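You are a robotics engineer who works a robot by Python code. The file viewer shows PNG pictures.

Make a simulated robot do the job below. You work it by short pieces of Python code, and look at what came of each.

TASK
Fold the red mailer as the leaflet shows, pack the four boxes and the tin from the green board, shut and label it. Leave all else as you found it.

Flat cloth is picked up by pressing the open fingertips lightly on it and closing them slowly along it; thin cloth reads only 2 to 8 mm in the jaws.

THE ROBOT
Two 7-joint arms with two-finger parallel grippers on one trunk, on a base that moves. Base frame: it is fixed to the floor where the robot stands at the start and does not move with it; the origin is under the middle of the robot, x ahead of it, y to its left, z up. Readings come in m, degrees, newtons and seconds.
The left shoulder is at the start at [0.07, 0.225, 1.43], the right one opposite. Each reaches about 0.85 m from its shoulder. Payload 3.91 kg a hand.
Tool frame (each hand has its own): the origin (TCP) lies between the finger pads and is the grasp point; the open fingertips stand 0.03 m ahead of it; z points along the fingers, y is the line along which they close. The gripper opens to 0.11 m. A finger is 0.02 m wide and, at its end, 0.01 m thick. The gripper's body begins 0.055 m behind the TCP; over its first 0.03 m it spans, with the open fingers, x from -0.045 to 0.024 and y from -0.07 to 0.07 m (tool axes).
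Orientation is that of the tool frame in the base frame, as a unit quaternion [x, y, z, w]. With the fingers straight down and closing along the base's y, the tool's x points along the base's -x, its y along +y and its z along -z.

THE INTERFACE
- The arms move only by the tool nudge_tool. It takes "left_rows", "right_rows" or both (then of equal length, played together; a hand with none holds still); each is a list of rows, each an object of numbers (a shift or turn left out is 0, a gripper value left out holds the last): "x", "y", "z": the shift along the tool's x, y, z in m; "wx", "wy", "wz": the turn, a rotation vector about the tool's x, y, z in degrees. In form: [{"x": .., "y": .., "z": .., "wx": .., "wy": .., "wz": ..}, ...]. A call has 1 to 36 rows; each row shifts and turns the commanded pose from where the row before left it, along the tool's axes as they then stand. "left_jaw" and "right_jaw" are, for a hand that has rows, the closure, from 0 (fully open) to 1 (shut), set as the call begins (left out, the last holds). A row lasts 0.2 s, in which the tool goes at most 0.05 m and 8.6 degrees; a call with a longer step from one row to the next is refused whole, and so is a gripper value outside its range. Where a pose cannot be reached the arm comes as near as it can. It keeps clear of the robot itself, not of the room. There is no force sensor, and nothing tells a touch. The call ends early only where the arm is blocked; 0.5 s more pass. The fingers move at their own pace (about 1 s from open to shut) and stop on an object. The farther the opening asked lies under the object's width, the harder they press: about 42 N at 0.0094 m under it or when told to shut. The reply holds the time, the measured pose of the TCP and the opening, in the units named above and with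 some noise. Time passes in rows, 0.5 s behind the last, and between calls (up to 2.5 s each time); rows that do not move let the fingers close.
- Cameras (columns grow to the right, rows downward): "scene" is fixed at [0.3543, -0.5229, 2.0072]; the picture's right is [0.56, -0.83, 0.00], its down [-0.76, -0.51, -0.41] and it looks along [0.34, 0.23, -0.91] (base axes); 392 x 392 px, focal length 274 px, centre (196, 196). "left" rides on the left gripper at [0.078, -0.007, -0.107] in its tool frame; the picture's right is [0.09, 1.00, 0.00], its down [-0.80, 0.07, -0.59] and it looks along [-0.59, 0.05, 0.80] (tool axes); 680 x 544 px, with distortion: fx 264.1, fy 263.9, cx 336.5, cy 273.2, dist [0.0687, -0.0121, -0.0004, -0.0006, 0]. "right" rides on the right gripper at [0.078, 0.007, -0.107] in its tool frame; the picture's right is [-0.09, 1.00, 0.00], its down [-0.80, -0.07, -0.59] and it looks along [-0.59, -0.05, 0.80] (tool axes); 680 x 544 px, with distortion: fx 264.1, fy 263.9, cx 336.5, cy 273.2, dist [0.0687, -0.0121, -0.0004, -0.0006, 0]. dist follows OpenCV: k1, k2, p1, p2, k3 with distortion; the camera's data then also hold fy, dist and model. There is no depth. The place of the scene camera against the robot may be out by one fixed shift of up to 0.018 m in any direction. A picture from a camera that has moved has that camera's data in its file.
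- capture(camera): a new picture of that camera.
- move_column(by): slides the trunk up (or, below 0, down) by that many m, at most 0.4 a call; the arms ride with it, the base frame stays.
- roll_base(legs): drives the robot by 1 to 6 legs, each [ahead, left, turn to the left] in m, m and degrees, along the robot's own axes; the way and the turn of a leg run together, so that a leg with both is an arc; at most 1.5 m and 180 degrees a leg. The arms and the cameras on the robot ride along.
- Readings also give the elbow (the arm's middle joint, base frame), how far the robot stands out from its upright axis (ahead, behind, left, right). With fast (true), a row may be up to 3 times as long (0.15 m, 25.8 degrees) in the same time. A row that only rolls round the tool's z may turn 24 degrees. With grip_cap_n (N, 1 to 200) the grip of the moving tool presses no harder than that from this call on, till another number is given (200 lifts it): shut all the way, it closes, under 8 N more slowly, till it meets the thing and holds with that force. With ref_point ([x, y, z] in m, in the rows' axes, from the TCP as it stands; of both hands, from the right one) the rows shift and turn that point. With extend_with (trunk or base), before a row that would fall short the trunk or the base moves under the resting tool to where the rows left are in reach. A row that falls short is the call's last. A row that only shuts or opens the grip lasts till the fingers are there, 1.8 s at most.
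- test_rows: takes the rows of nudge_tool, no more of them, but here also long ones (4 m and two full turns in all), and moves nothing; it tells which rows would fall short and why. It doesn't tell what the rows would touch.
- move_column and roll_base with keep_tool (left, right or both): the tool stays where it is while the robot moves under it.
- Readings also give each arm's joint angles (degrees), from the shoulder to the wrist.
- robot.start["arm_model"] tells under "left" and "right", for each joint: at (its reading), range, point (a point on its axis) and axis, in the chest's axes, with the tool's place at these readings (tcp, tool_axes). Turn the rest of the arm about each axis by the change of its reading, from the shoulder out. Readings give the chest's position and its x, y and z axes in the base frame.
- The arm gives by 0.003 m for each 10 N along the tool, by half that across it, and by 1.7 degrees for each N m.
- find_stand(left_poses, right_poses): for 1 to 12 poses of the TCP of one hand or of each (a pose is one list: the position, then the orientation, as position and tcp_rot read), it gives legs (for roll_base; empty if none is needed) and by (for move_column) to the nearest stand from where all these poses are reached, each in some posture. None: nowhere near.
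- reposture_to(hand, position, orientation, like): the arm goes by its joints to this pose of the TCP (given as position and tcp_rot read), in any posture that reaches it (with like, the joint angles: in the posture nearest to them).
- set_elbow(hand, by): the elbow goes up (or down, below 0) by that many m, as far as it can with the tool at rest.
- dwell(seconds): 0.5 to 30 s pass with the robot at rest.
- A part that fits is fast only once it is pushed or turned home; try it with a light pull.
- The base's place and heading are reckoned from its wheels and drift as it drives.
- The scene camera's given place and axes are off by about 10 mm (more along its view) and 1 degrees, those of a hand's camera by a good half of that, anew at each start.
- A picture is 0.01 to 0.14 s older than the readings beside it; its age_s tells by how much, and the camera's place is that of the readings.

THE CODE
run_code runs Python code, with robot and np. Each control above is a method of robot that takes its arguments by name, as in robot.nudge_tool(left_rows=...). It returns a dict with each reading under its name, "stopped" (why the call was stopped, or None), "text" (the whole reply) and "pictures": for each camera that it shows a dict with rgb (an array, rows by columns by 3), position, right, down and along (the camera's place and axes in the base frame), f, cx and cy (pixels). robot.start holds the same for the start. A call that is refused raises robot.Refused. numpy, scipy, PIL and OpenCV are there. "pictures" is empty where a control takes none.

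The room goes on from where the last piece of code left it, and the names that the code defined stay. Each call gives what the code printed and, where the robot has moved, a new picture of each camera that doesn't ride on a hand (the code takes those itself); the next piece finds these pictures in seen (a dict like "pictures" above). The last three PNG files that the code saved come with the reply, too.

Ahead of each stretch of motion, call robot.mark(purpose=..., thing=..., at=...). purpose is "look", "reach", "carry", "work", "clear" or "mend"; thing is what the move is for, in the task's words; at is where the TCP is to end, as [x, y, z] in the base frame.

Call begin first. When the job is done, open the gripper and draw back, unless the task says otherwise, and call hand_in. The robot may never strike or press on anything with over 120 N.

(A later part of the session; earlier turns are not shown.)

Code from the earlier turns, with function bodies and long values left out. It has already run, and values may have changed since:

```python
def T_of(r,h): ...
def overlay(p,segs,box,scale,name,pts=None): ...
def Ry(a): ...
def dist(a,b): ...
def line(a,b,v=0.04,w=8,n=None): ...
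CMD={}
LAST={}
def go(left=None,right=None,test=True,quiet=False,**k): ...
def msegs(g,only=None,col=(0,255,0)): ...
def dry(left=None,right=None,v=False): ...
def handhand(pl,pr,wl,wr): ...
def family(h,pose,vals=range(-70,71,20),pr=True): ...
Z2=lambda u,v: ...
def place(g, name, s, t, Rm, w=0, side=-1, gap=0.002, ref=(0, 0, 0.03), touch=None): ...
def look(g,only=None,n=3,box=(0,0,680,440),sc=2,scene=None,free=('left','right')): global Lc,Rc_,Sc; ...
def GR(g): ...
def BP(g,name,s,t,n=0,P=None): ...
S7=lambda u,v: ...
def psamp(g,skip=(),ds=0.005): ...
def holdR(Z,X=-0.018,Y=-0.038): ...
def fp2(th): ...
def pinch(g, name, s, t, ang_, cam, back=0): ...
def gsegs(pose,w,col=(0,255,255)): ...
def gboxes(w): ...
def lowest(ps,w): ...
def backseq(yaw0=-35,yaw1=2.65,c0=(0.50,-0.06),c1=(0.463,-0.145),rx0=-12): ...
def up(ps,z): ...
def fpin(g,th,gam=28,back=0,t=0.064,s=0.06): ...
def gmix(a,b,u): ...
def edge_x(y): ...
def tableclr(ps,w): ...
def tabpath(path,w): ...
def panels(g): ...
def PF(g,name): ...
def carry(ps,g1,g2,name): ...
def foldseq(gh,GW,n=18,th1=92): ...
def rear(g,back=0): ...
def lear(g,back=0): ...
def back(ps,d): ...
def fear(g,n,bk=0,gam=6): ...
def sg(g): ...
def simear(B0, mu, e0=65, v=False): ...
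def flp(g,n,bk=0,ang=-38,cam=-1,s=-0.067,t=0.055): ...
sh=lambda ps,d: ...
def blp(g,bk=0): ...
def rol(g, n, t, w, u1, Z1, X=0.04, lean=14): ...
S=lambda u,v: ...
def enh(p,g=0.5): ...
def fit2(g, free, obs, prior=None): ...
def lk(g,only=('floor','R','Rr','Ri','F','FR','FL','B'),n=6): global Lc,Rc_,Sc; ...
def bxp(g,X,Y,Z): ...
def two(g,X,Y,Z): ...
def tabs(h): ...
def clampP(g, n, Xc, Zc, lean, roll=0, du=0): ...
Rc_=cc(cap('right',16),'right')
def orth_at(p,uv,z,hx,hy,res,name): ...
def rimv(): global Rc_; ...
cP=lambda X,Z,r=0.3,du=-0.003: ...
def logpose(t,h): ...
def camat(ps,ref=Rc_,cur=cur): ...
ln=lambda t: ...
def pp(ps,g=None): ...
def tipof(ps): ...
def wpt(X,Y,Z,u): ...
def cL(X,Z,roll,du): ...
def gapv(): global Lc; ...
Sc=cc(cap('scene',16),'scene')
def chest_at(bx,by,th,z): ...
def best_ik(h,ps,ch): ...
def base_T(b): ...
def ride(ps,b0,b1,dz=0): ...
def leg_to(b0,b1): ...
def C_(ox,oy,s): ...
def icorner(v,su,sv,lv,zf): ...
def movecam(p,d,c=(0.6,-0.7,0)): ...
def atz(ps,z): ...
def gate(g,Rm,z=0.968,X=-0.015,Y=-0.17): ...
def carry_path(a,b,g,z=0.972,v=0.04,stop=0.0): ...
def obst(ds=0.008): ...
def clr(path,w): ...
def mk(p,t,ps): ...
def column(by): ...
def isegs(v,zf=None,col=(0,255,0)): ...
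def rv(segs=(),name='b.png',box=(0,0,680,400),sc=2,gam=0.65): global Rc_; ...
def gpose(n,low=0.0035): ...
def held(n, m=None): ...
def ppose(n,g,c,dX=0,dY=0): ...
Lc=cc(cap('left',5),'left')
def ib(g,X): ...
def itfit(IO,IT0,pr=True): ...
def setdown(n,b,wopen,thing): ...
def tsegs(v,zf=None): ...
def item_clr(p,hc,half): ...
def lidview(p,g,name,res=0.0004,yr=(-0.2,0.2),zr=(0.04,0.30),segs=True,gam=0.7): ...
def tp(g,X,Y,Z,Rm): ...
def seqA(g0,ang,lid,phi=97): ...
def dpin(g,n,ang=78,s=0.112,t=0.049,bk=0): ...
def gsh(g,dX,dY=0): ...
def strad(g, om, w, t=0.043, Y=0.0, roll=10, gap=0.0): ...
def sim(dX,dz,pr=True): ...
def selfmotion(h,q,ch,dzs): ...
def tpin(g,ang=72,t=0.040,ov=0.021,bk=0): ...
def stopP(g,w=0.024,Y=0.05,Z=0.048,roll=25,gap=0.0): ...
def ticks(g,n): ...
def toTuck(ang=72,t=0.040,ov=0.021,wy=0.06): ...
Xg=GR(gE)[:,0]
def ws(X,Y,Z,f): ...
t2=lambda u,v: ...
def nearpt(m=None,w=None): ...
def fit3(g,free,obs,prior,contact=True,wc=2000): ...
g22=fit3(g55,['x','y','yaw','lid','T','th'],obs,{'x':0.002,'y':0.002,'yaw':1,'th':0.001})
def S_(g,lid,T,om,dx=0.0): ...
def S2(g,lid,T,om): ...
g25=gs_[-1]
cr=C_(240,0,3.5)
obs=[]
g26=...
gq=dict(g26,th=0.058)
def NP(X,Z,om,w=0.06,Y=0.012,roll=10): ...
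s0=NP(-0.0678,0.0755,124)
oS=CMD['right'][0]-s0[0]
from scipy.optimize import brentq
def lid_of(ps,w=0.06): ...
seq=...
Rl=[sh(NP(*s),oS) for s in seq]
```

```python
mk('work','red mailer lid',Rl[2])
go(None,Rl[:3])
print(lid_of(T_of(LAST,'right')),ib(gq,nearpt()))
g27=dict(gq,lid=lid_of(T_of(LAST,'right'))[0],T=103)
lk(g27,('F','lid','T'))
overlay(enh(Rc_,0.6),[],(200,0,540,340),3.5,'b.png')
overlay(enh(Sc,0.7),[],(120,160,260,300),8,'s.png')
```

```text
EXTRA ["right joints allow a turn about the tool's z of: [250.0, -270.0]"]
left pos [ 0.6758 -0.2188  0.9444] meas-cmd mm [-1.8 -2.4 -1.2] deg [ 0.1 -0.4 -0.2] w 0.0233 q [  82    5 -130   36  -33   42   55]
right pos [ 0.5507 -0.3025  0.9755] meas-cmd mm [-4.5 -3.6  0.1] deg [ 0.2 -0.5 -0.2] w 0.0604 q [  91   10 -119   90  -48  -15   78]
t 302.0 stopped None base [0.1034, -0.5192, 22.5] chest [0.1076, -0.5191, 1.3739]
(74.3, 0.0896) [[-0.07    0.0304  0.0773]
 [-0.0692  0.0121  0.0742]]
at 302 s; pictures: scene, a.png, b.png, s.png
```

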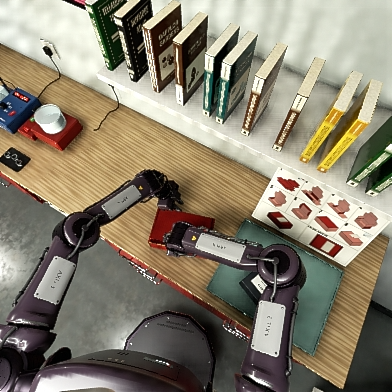

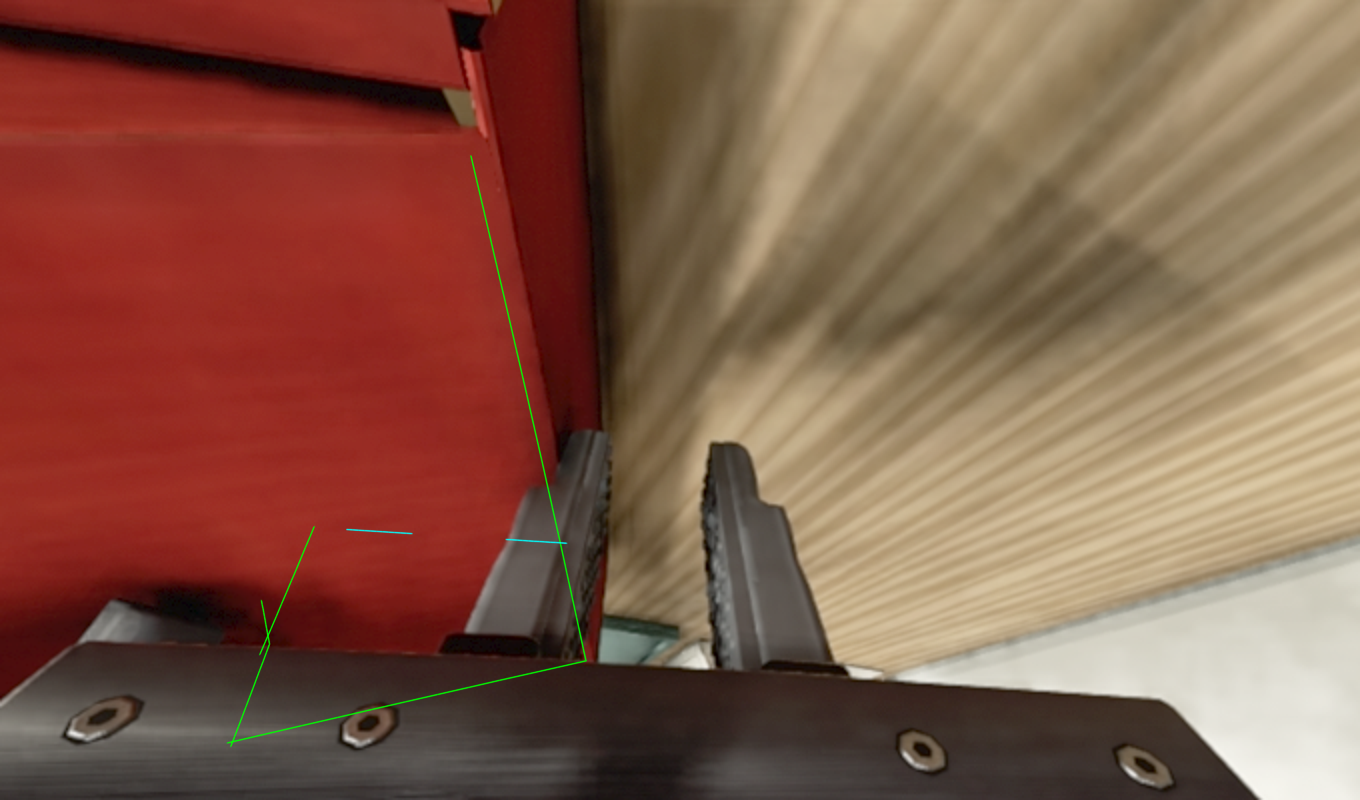

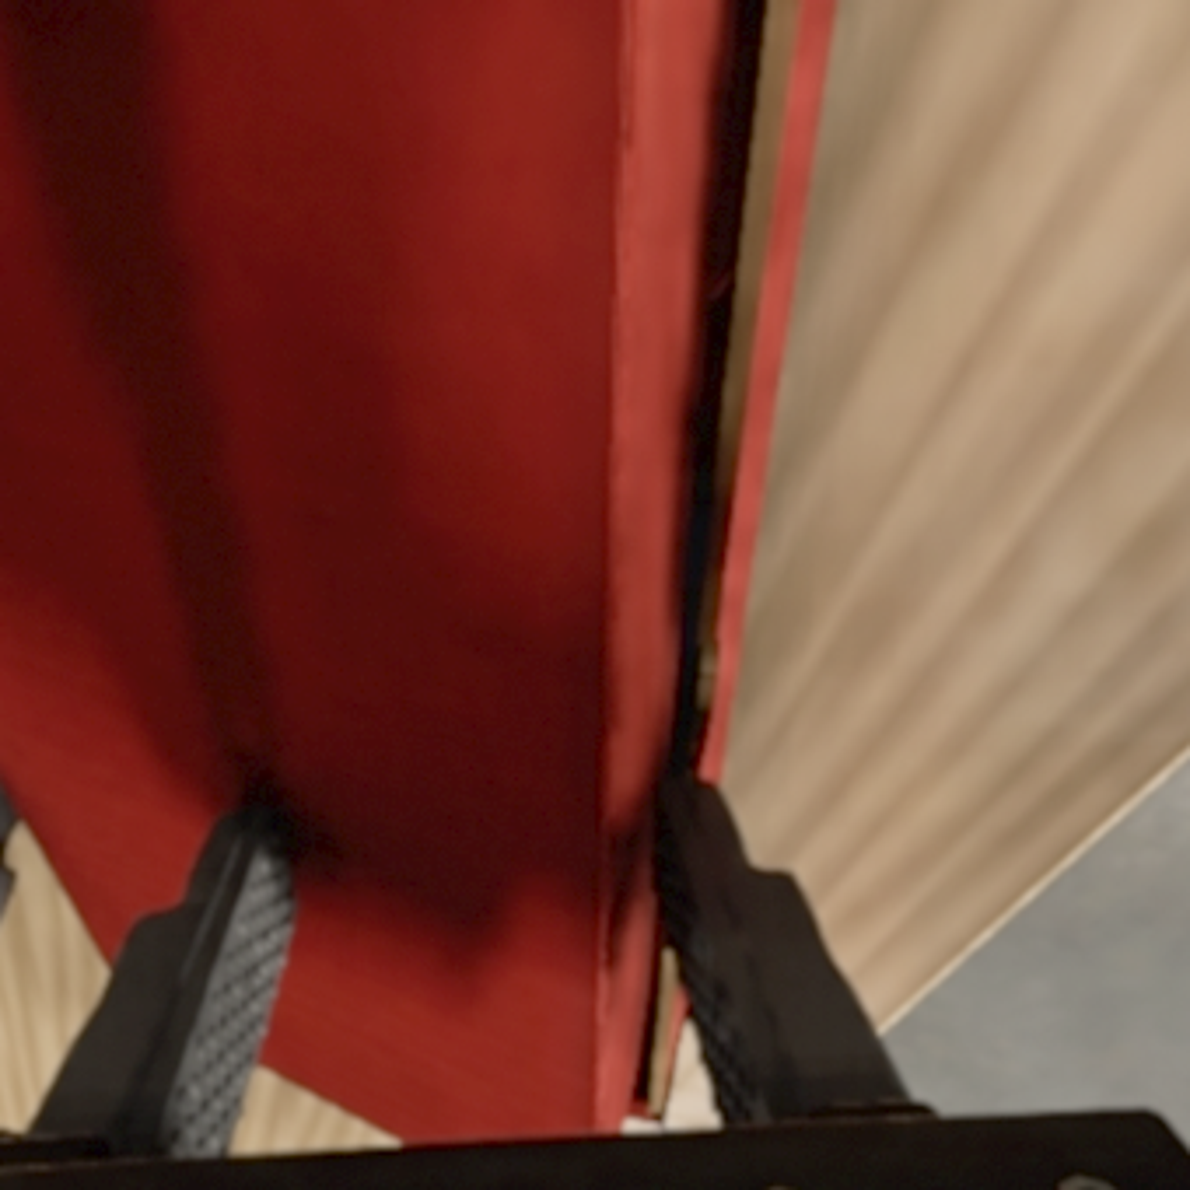

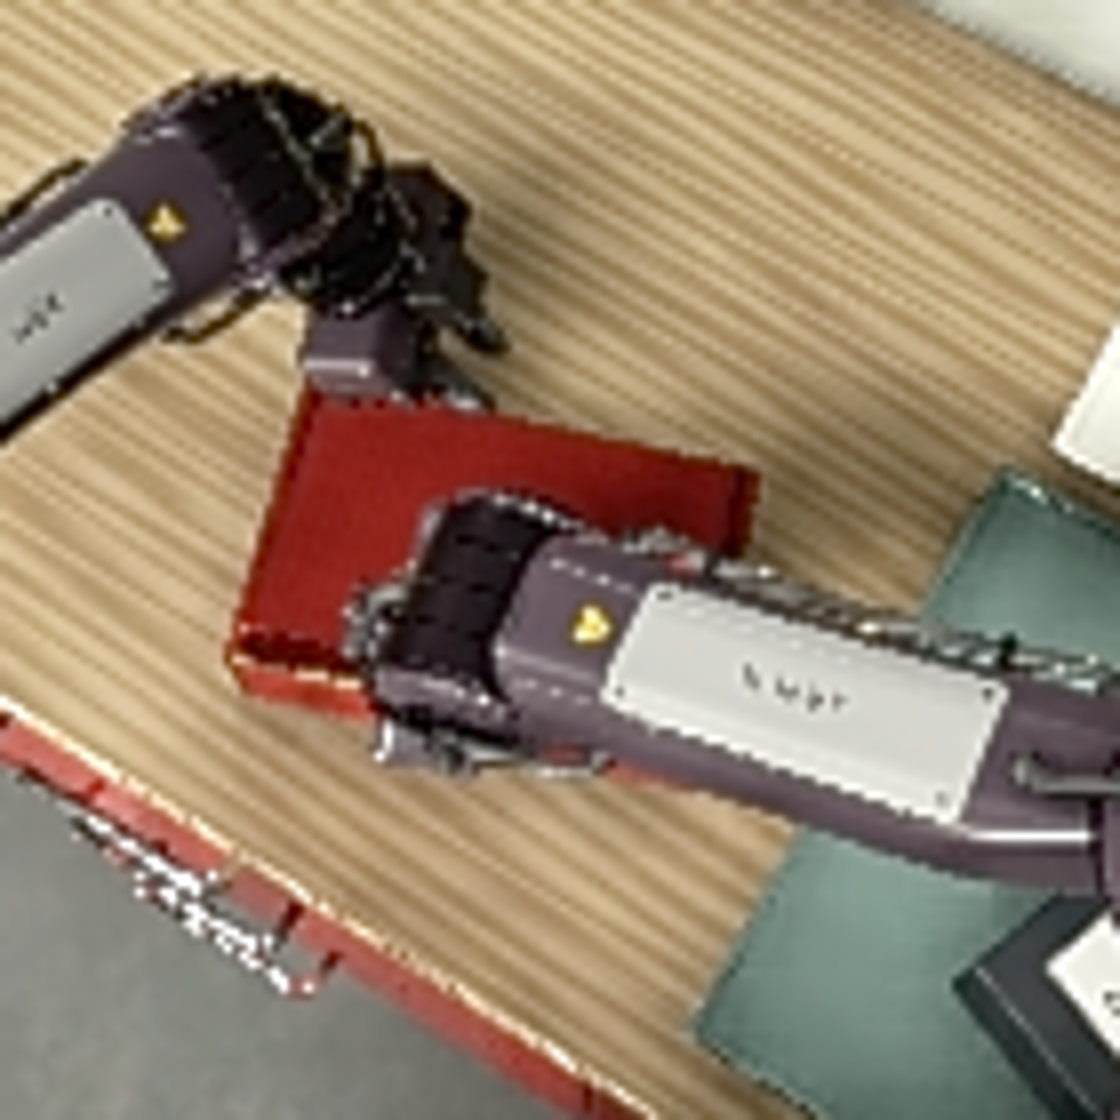

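```python
seq=[(-0.075,0.0755,104),(-0.082,0.074,102),(-0.087,0.068,101),(-0.088,0.062,100),(-0.088,0.058,100),(-0.088,0.0555,100)]
Rl=[sh(NP(*s),oS) for s in seq]
mk('work','red mailer lid',Rl[-1])
go(None,Rl)
print(lid_of(T_of(LAST,'right')),ib(gq,nearpt()))
g28=dict(gq,lid=90,T=90)
lk(g28,('F','lid','Rr','Lr'))
overlay(enh(Lc,0.6),[],(0,0,680,400),2,'a.png')
overlay(enh(Rc_,0.6),[],(0,0,680,400),2,'b.png')
overlay(enh(Sc,0.7),[],(120,160,260,300),8,'s.png')
```

```text
EXTRA ["right joints allow a turn about the tool's z of: [180.0, -270.0]"]
left pos [ 0.6747 -0.2196  0.9445] meas-cmd mm [-2.9 -3.2 -1.1] deg [ 0.1 -0.3 -0.3] w 0.0237 q [  81    5 -130   36  -33   42   55]
right pos [ 0.5424 -0.3065  0.9657] meas-cmd mm [ 0.8 -2.1 12. ] deg [ 0.4 -0.5 -0.4] w 0.0597 q [  89    9 -119   86  -49   -7   77]
t 303.4 stopped None base [0.1035, -0.5192, 22.4] chest [0.1057, -0.5195, 1.3739]
(84.2, 0.0986) [[-0.083   0.03    0.0703]
 [-0.0826  0.0116  0.0671]]
at 304 s; pictures: scene, a.png, b.png, s.png
```

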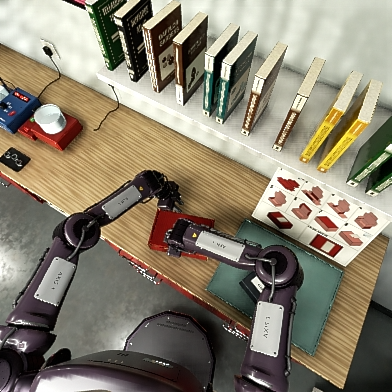

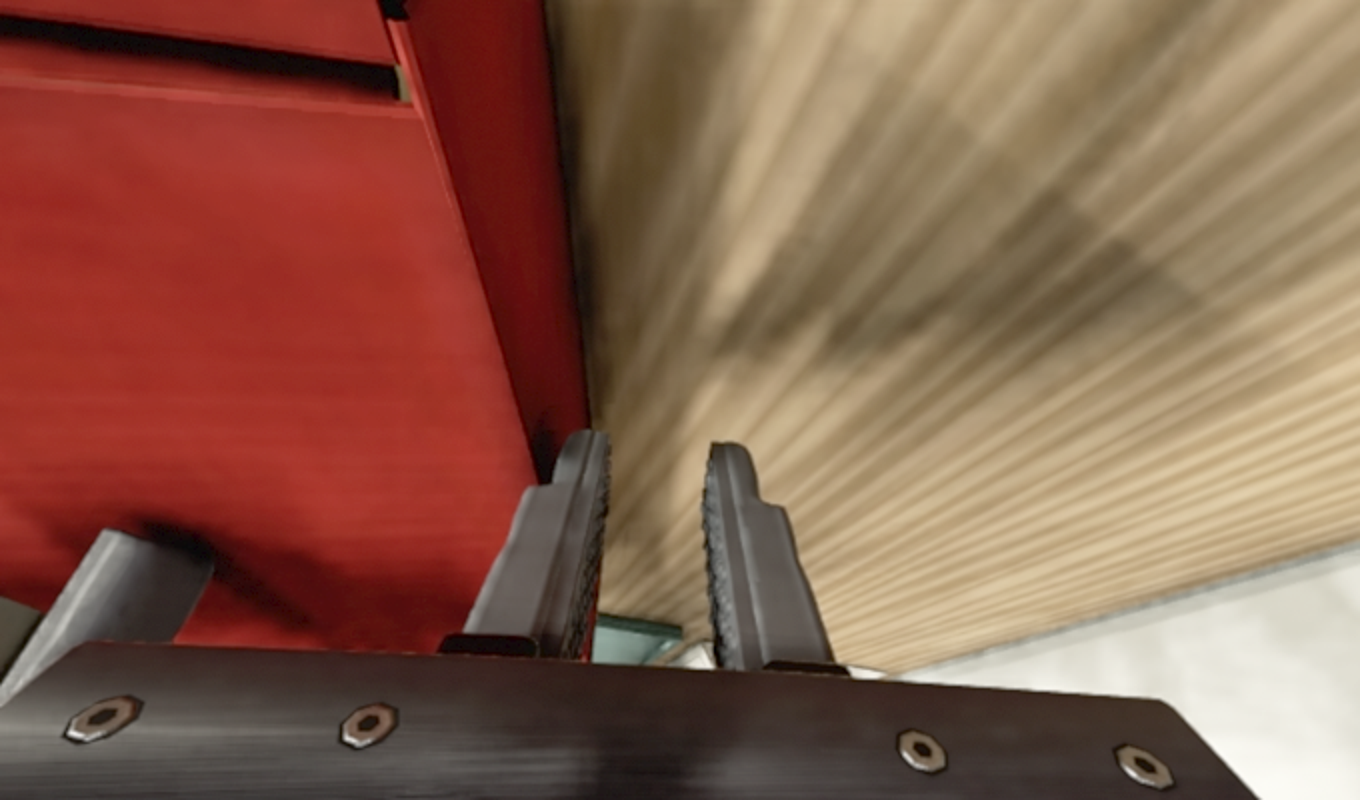

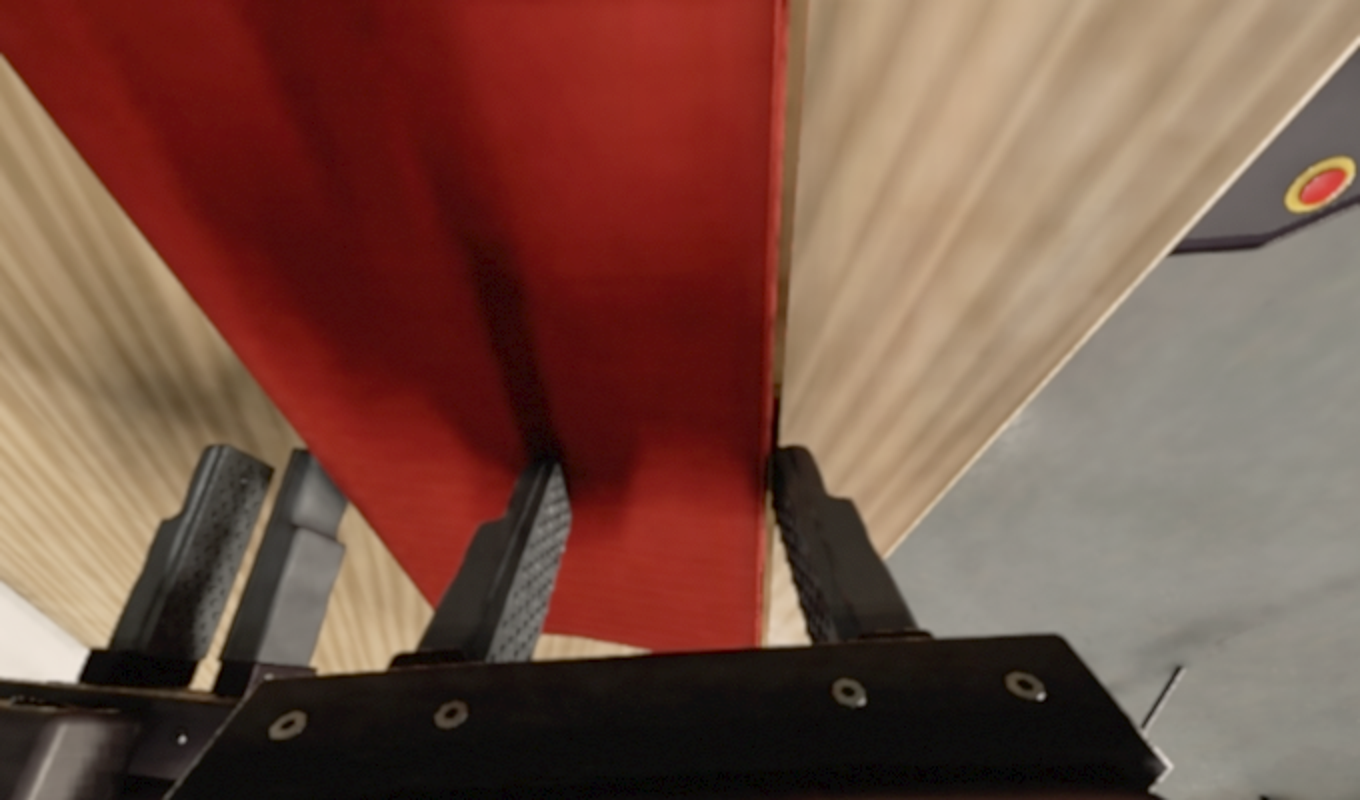

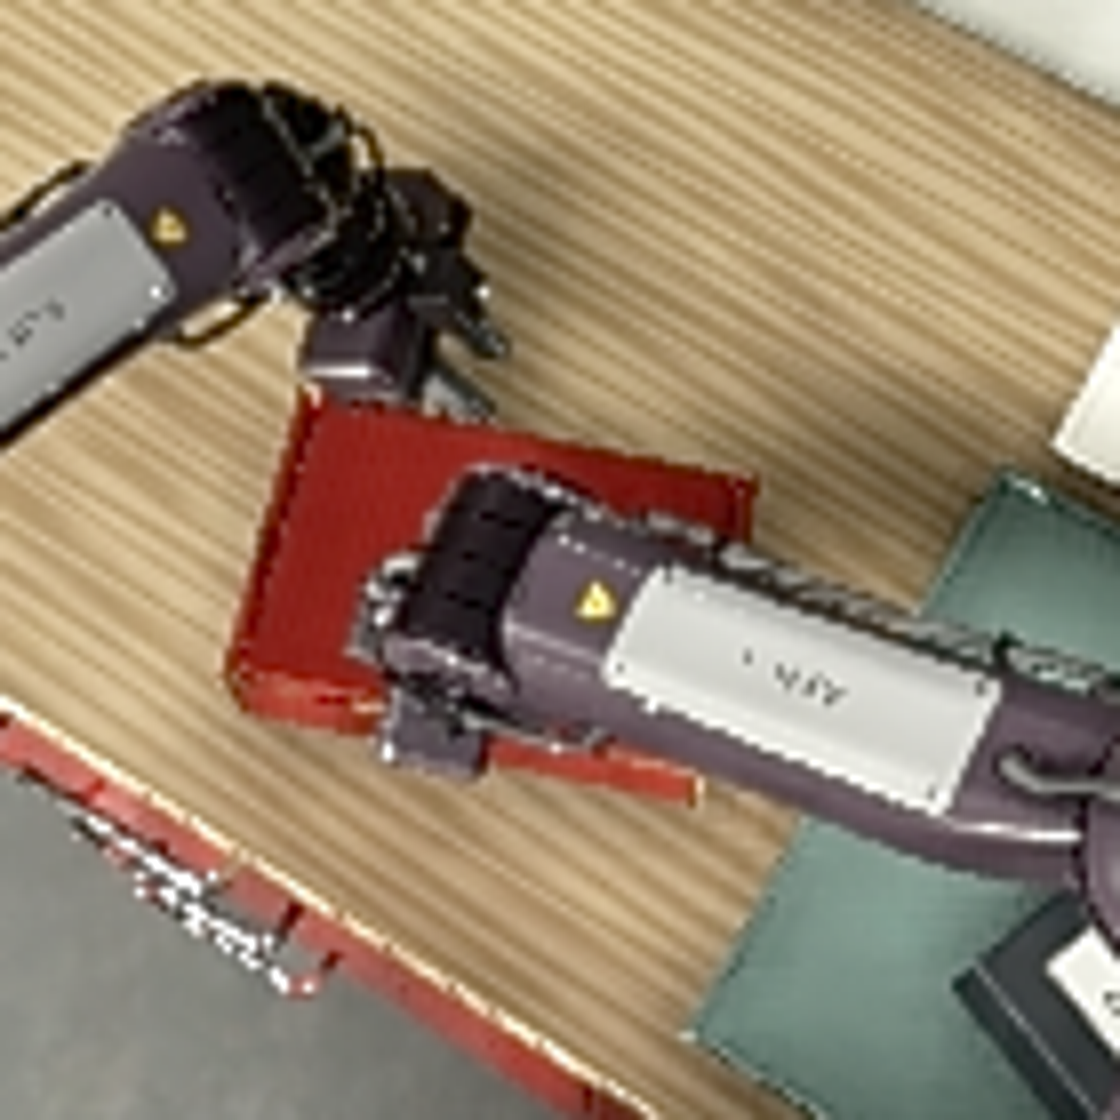

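```python
m=T_of(LAST,'right')
mk('mend','red mailer lid',CMD['right'])
c0=CMD['right']; ez=sh(c0,[0.002,0.001,0.0125])
go(None,[ez],quiet=False)
go(None,[ez],right_jaw=1-0.082/0.11)
print(lid_of(T_of(LAST,'right'),0.082),ib(gq,nearpt()))
lk(None)
overlay(enh(Lc,0.6),[],(0,0,680,400),2,'a.png')
overlay(enh(Rc_,0.6),[],(0,0,680,400),2,'b.png')
overlay(enh(Sc,0.7),[],(120,160,260,300),8,'s.png')
```

```text
EXTRA ["right joints allow a turn about the tool's z of: [130.0, -270.0]"]
left pos [ 0.677  -0.2186  0.9454] meas-cmd mm [-0.6 -2.2 -0.2] deg [ 0.1 -0.1 -0.3] w 0.0237 q [  82    5 -130   37  -33   42   55]
right pos [ 0.5424 -0.3064  0.966 ] meas-cmd mm [-1.2 -3.  -0.2] deg [ 0.2 -0.4 -0.4] w 0.0599 q [  90    9 -119   87  -49   -7   77]
t 304.2 stopped None base [0.1034, -0.5192, 22.5] chest [0.1093, -0.5182, 1.373]
EXTRA ["right joints allow a turn about the tool's z of: [130.0, -270.0]"]
left pos [ 0.677  -0.2188  0.9454] meas-cmd mm [-0.6 -2.4 -0.2] deg [ 0.1 -0.1 -0.3] w 0.0237 q [  82    5 -130   37  -33   42   55]
right pos [ 0.5411 -0.3055  0.9633] meas-cmd mm [-2.5 -2.1 -2.9] deg [ 0.2 -0.2  0.2] w 0.0818 q [  90    9 -119   87  -49   -7   77]
t 304.9 stopped None base [0.1035, -0.5192, 22.5] chest [0.1094, -0.5181, 1.3733]
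(84.0, 0.0887) [[-0.095   0.0311  0.0661]
 [-0.0944  0.0128  0.0628]]
at 305 s; pictures: scene, a.png, b.png, s.png
```

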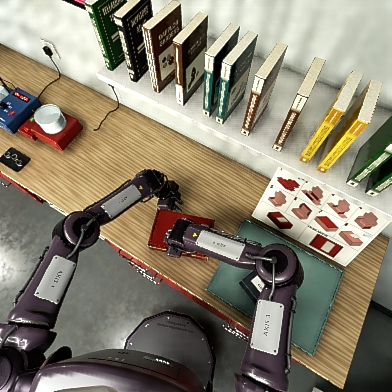

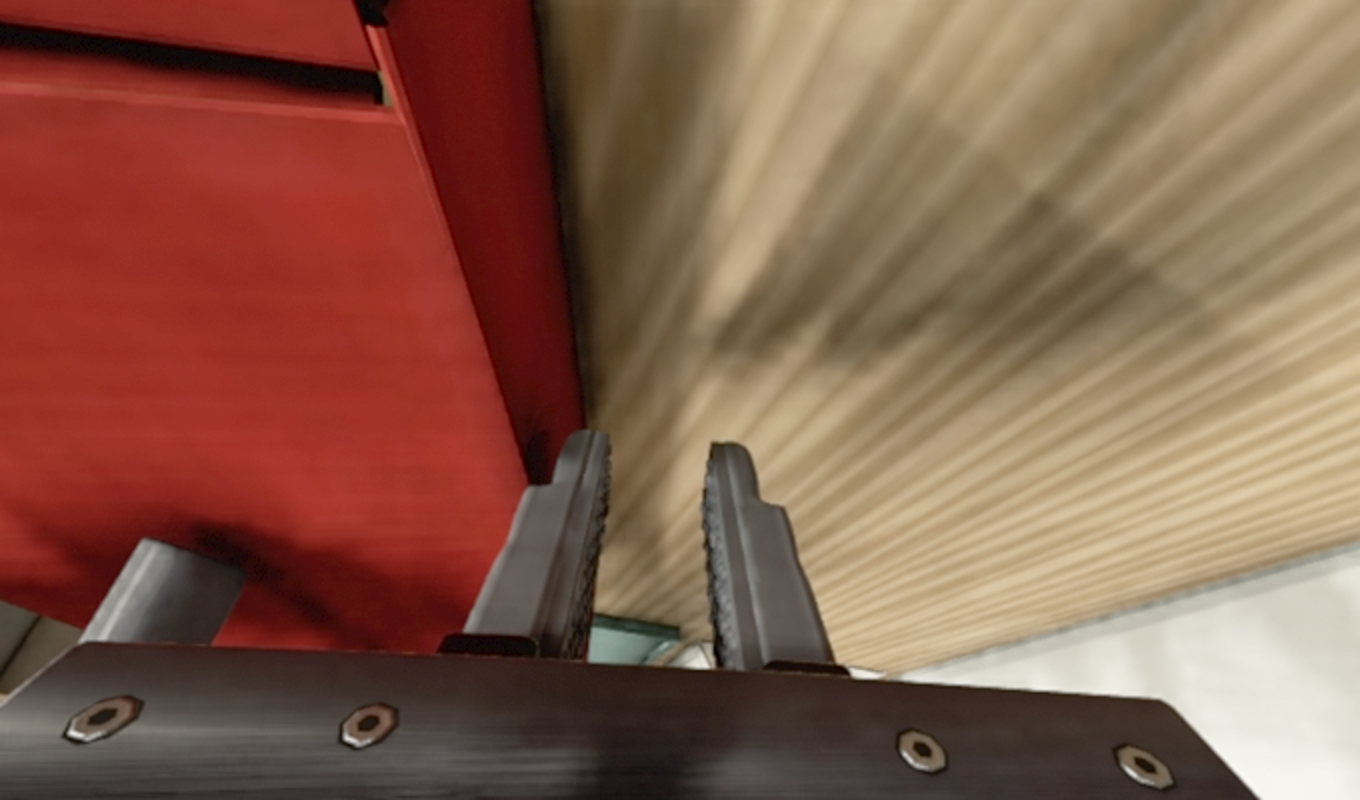

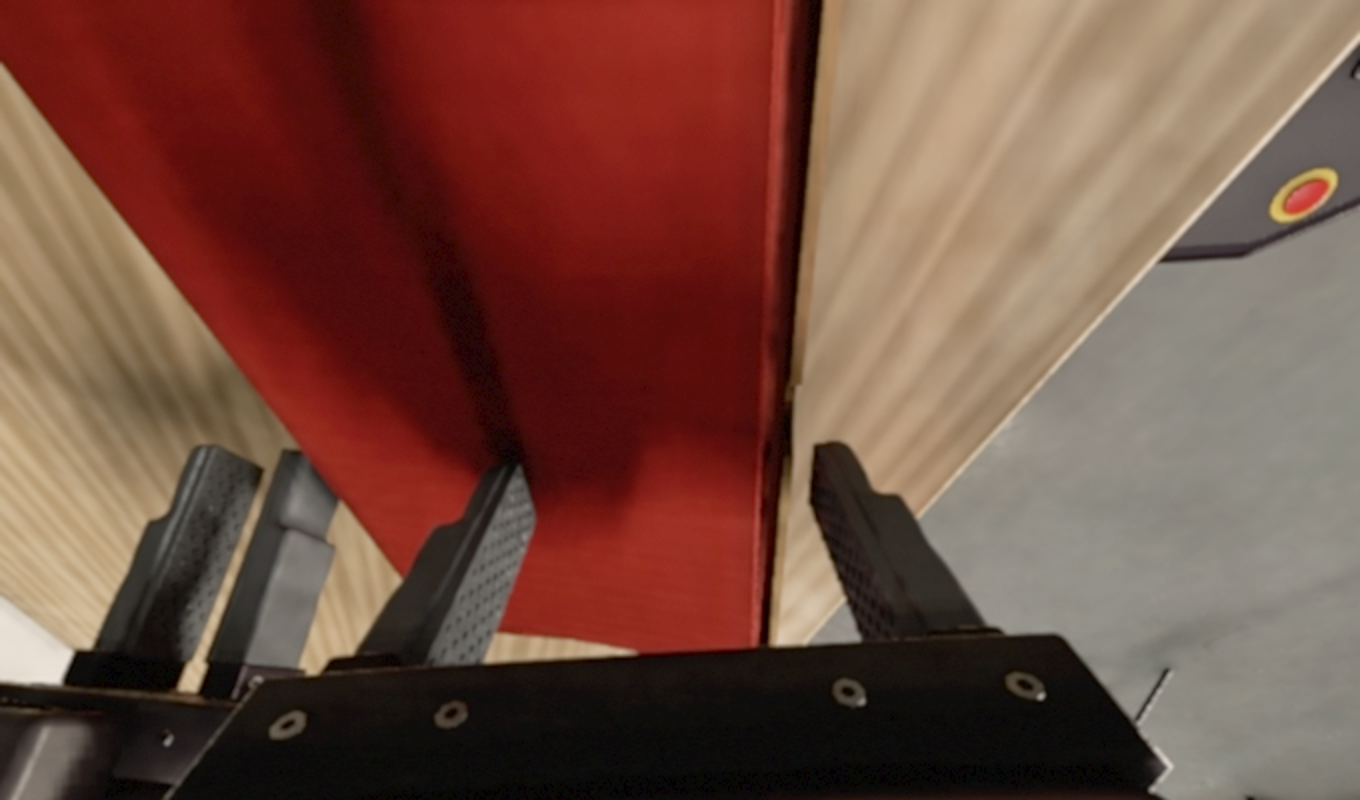

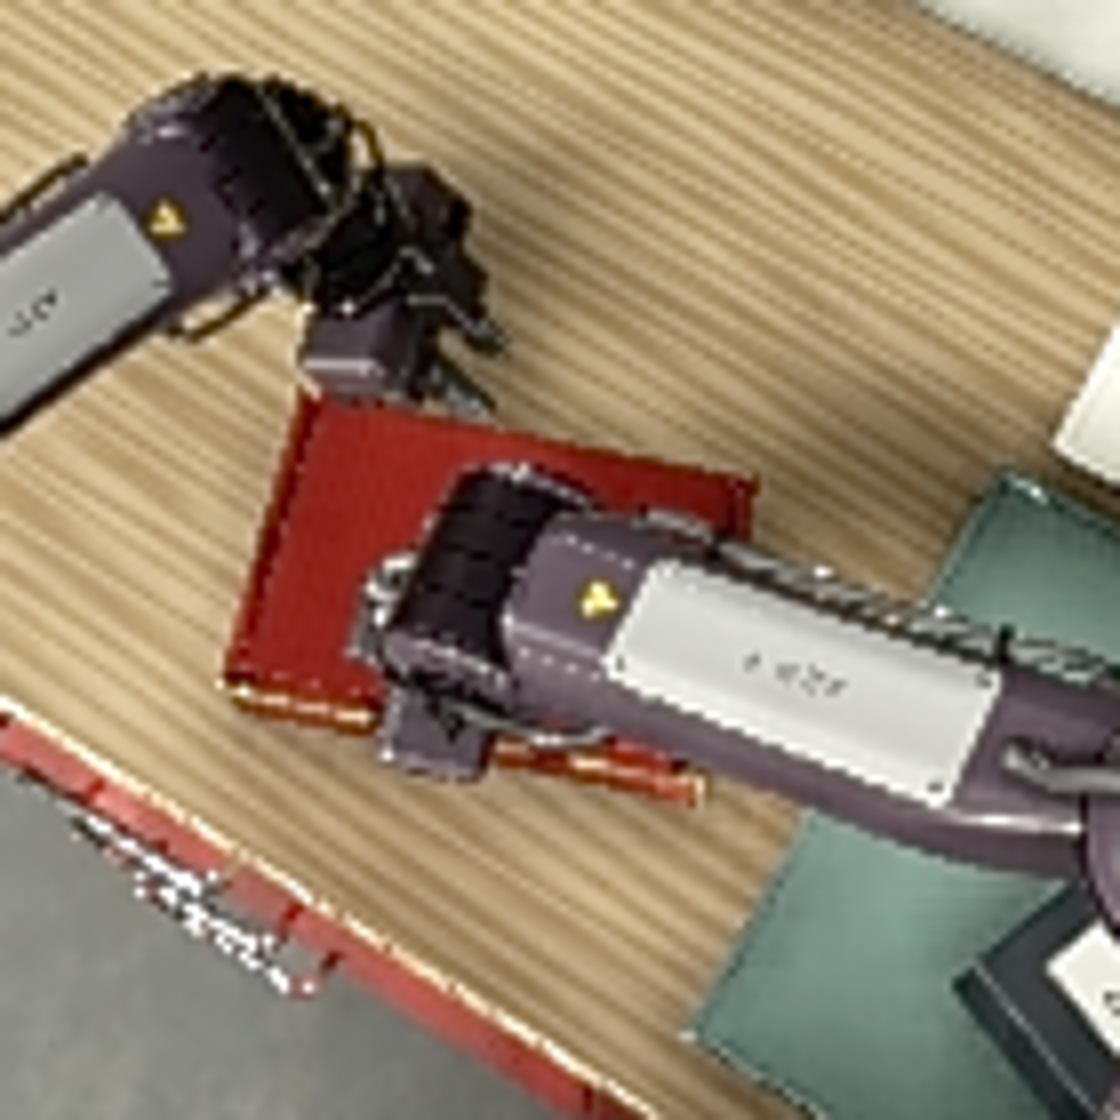

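```python
overlay(enh(Rc_,0.6),[],(330,0,470,340),3.5,'b.png')
overlay(enh(Lc,0.6),[],(0,0,340,340),3.5,'a.png')
obs=[]
for u,v in ((0,62),(200,320),(400,575)): obs.append((Rc_,'lid',None,0,-0.0027,*t2(u,v)))
for u,v in ((786,0),(768,320),(752,640)): obs.append((Rc_,'T',None,0,-0.0027,*t2(u,v)))
for u,v in ((822,0),(793,370),(770,640)): obs.append((Rc_,'F',None,'Hf',0,*t2(u,v)))
for u,v in ((403,122),(470,300),(527,480)): obs.append((Lc,'lid',None,0,-0.0027,*t2(u,v)))
for u,v in ((533,0),(560,210),(585,425)): obs.append((Lc,'B',None,0,-0.0027,*t2(u,v)))
g29=fit3(dict(gq,lid=84,T=90,F=88),['x','y','yaw','lid','F'],obs,{'x':0.01,'y':0.01,'yaw':2},contact=False)
overlay(enh(Rc_,0.6),msegs(g29,('lid','F','Lr')),(0,0,680,400),2,'s.png')
```

```text
{'x': 0.5974, 'y': -0.3016, 'yaw': 21.9486, 'lid': 91.4347, 'F': 84.8518} res [-1.  -1.1 -2.6 -1.6 -1.6 -1.4  2.  -1.8 -2.4 -2.1  2.9  3.5  0.9  1.9  1.9 -0.5 -0.3  0. ] shift [-0.004  -0.0007  0.    ] finger [array([ 0.0319, -0.0029, -0.0192]), array([ 0.0136,  0.0004, -0.0187])]
at 305 s; pictures: b.png, a.png, s.png
```

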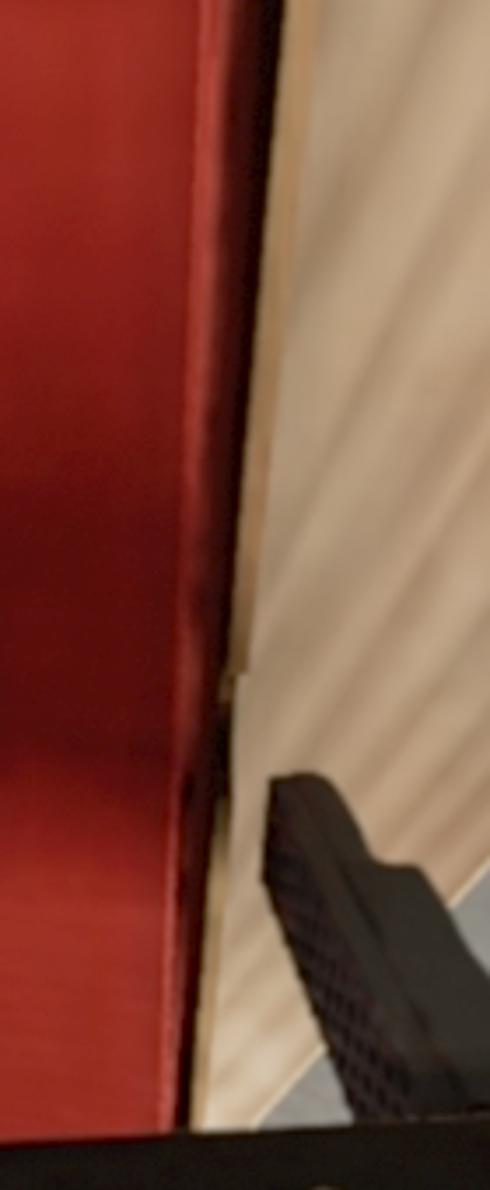

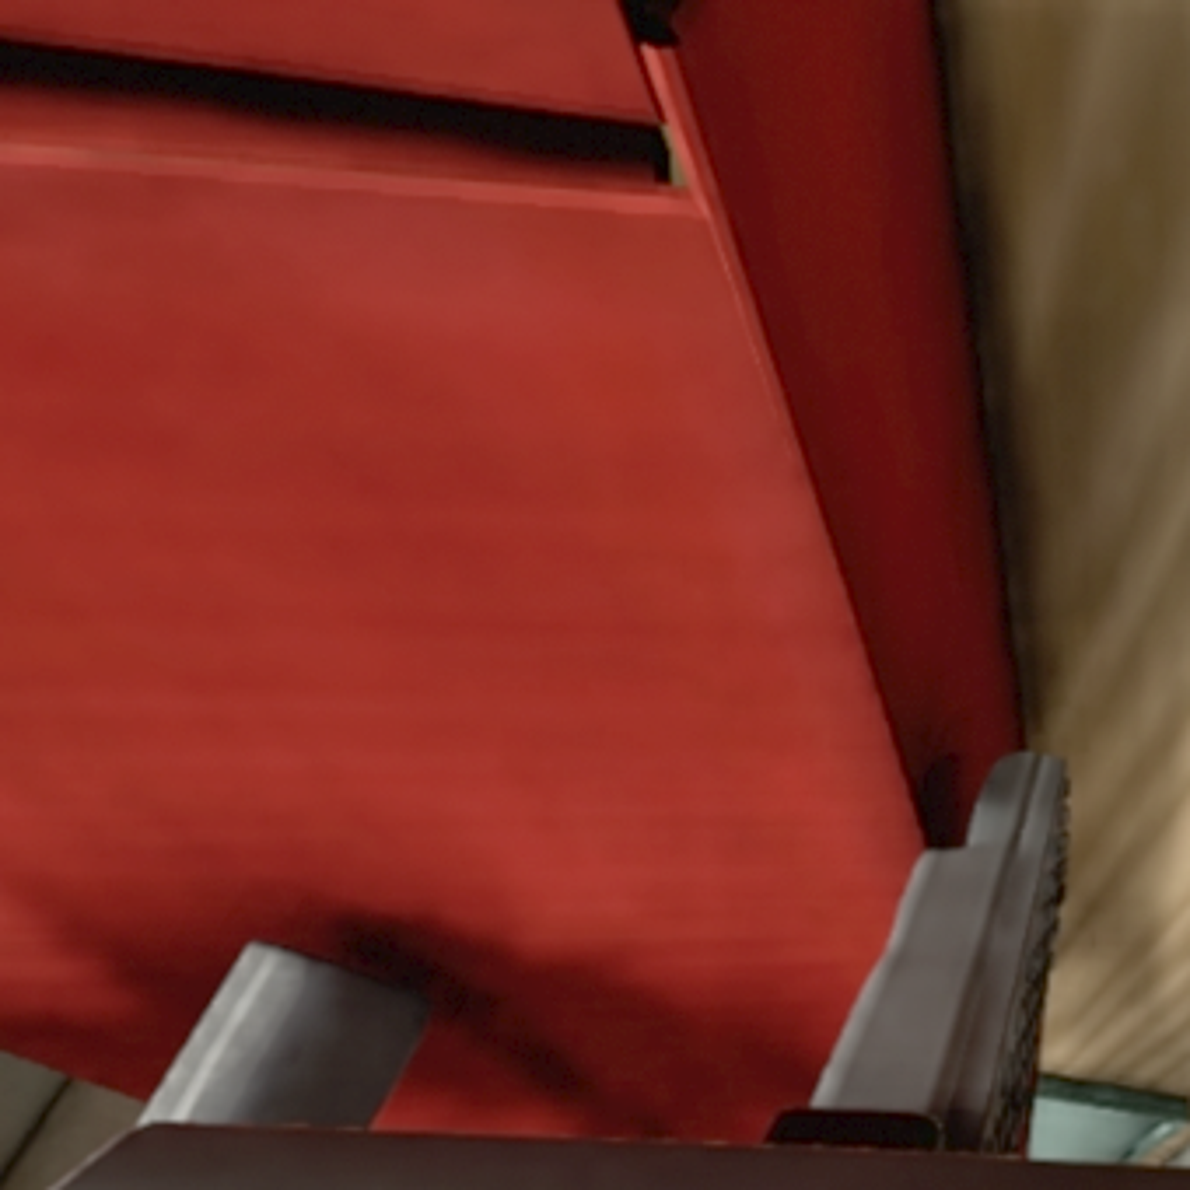

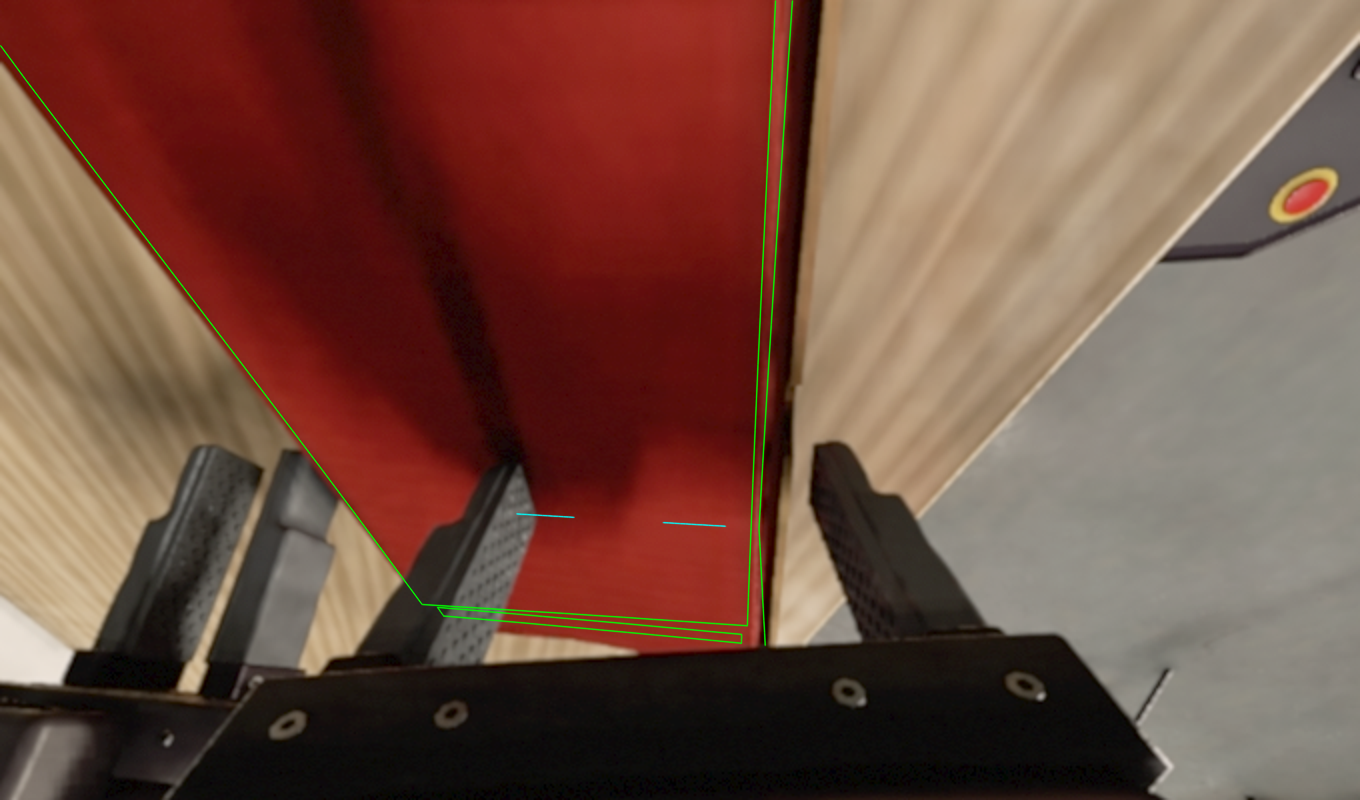

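```python
c1=CMD['right']; dn=sh(c1,[0,0,-0.012])
mk('work','red mailer lid',dn)
go(None,line(c1,dn,n=3))
gq=dict(gq,x=g29['x'],y=g29['y'],yaw=g29['yaw'])
print(lid_of(T_of(LAST,'right'),0.082),ib(gq,nearpt()))
lk(None)
overlay(enh(Lc,0.6),[],(0,0,680,400),2,'a.png')
overlay(enh(Rc_,0.6),[],(0,0,680,400),2,'b.png')
overlay(enh(Sc,0.7),[],(120,160,260,300),8,'s.png')
```

```text
EXTRA ["right joints allow a turn about the tool's z of: [180.0, -270.0]"]
left pos [ 0.6746 -0.2195  0.9453] meas-cmd mm [-3.  -3.1 -0.3] deg [ 0.1 -0.3 -0.3] w 0.0237 q [  81    5 -130   36  -33   42   55]
right pos [ 0.5418 -0.3069  0.9608] meas-cmd mm [-1.8 -3.5  6.6] deg [ 0.6 -1.5 -0. ] w 0.0821 q [  89    9 -119   86  -48   -9   77]
t 305.9 stopped None base [0.1034, -0.5193, 22.4] chest [0.1062, -0.5193, 1.3732]
(84.4, 0.0819) [[-0.088   0.0304  0.0627]
 [-0.0875  0.0121  0.0595]]
at 306 s; pictures: scene, a.png, b.png, s.png
```

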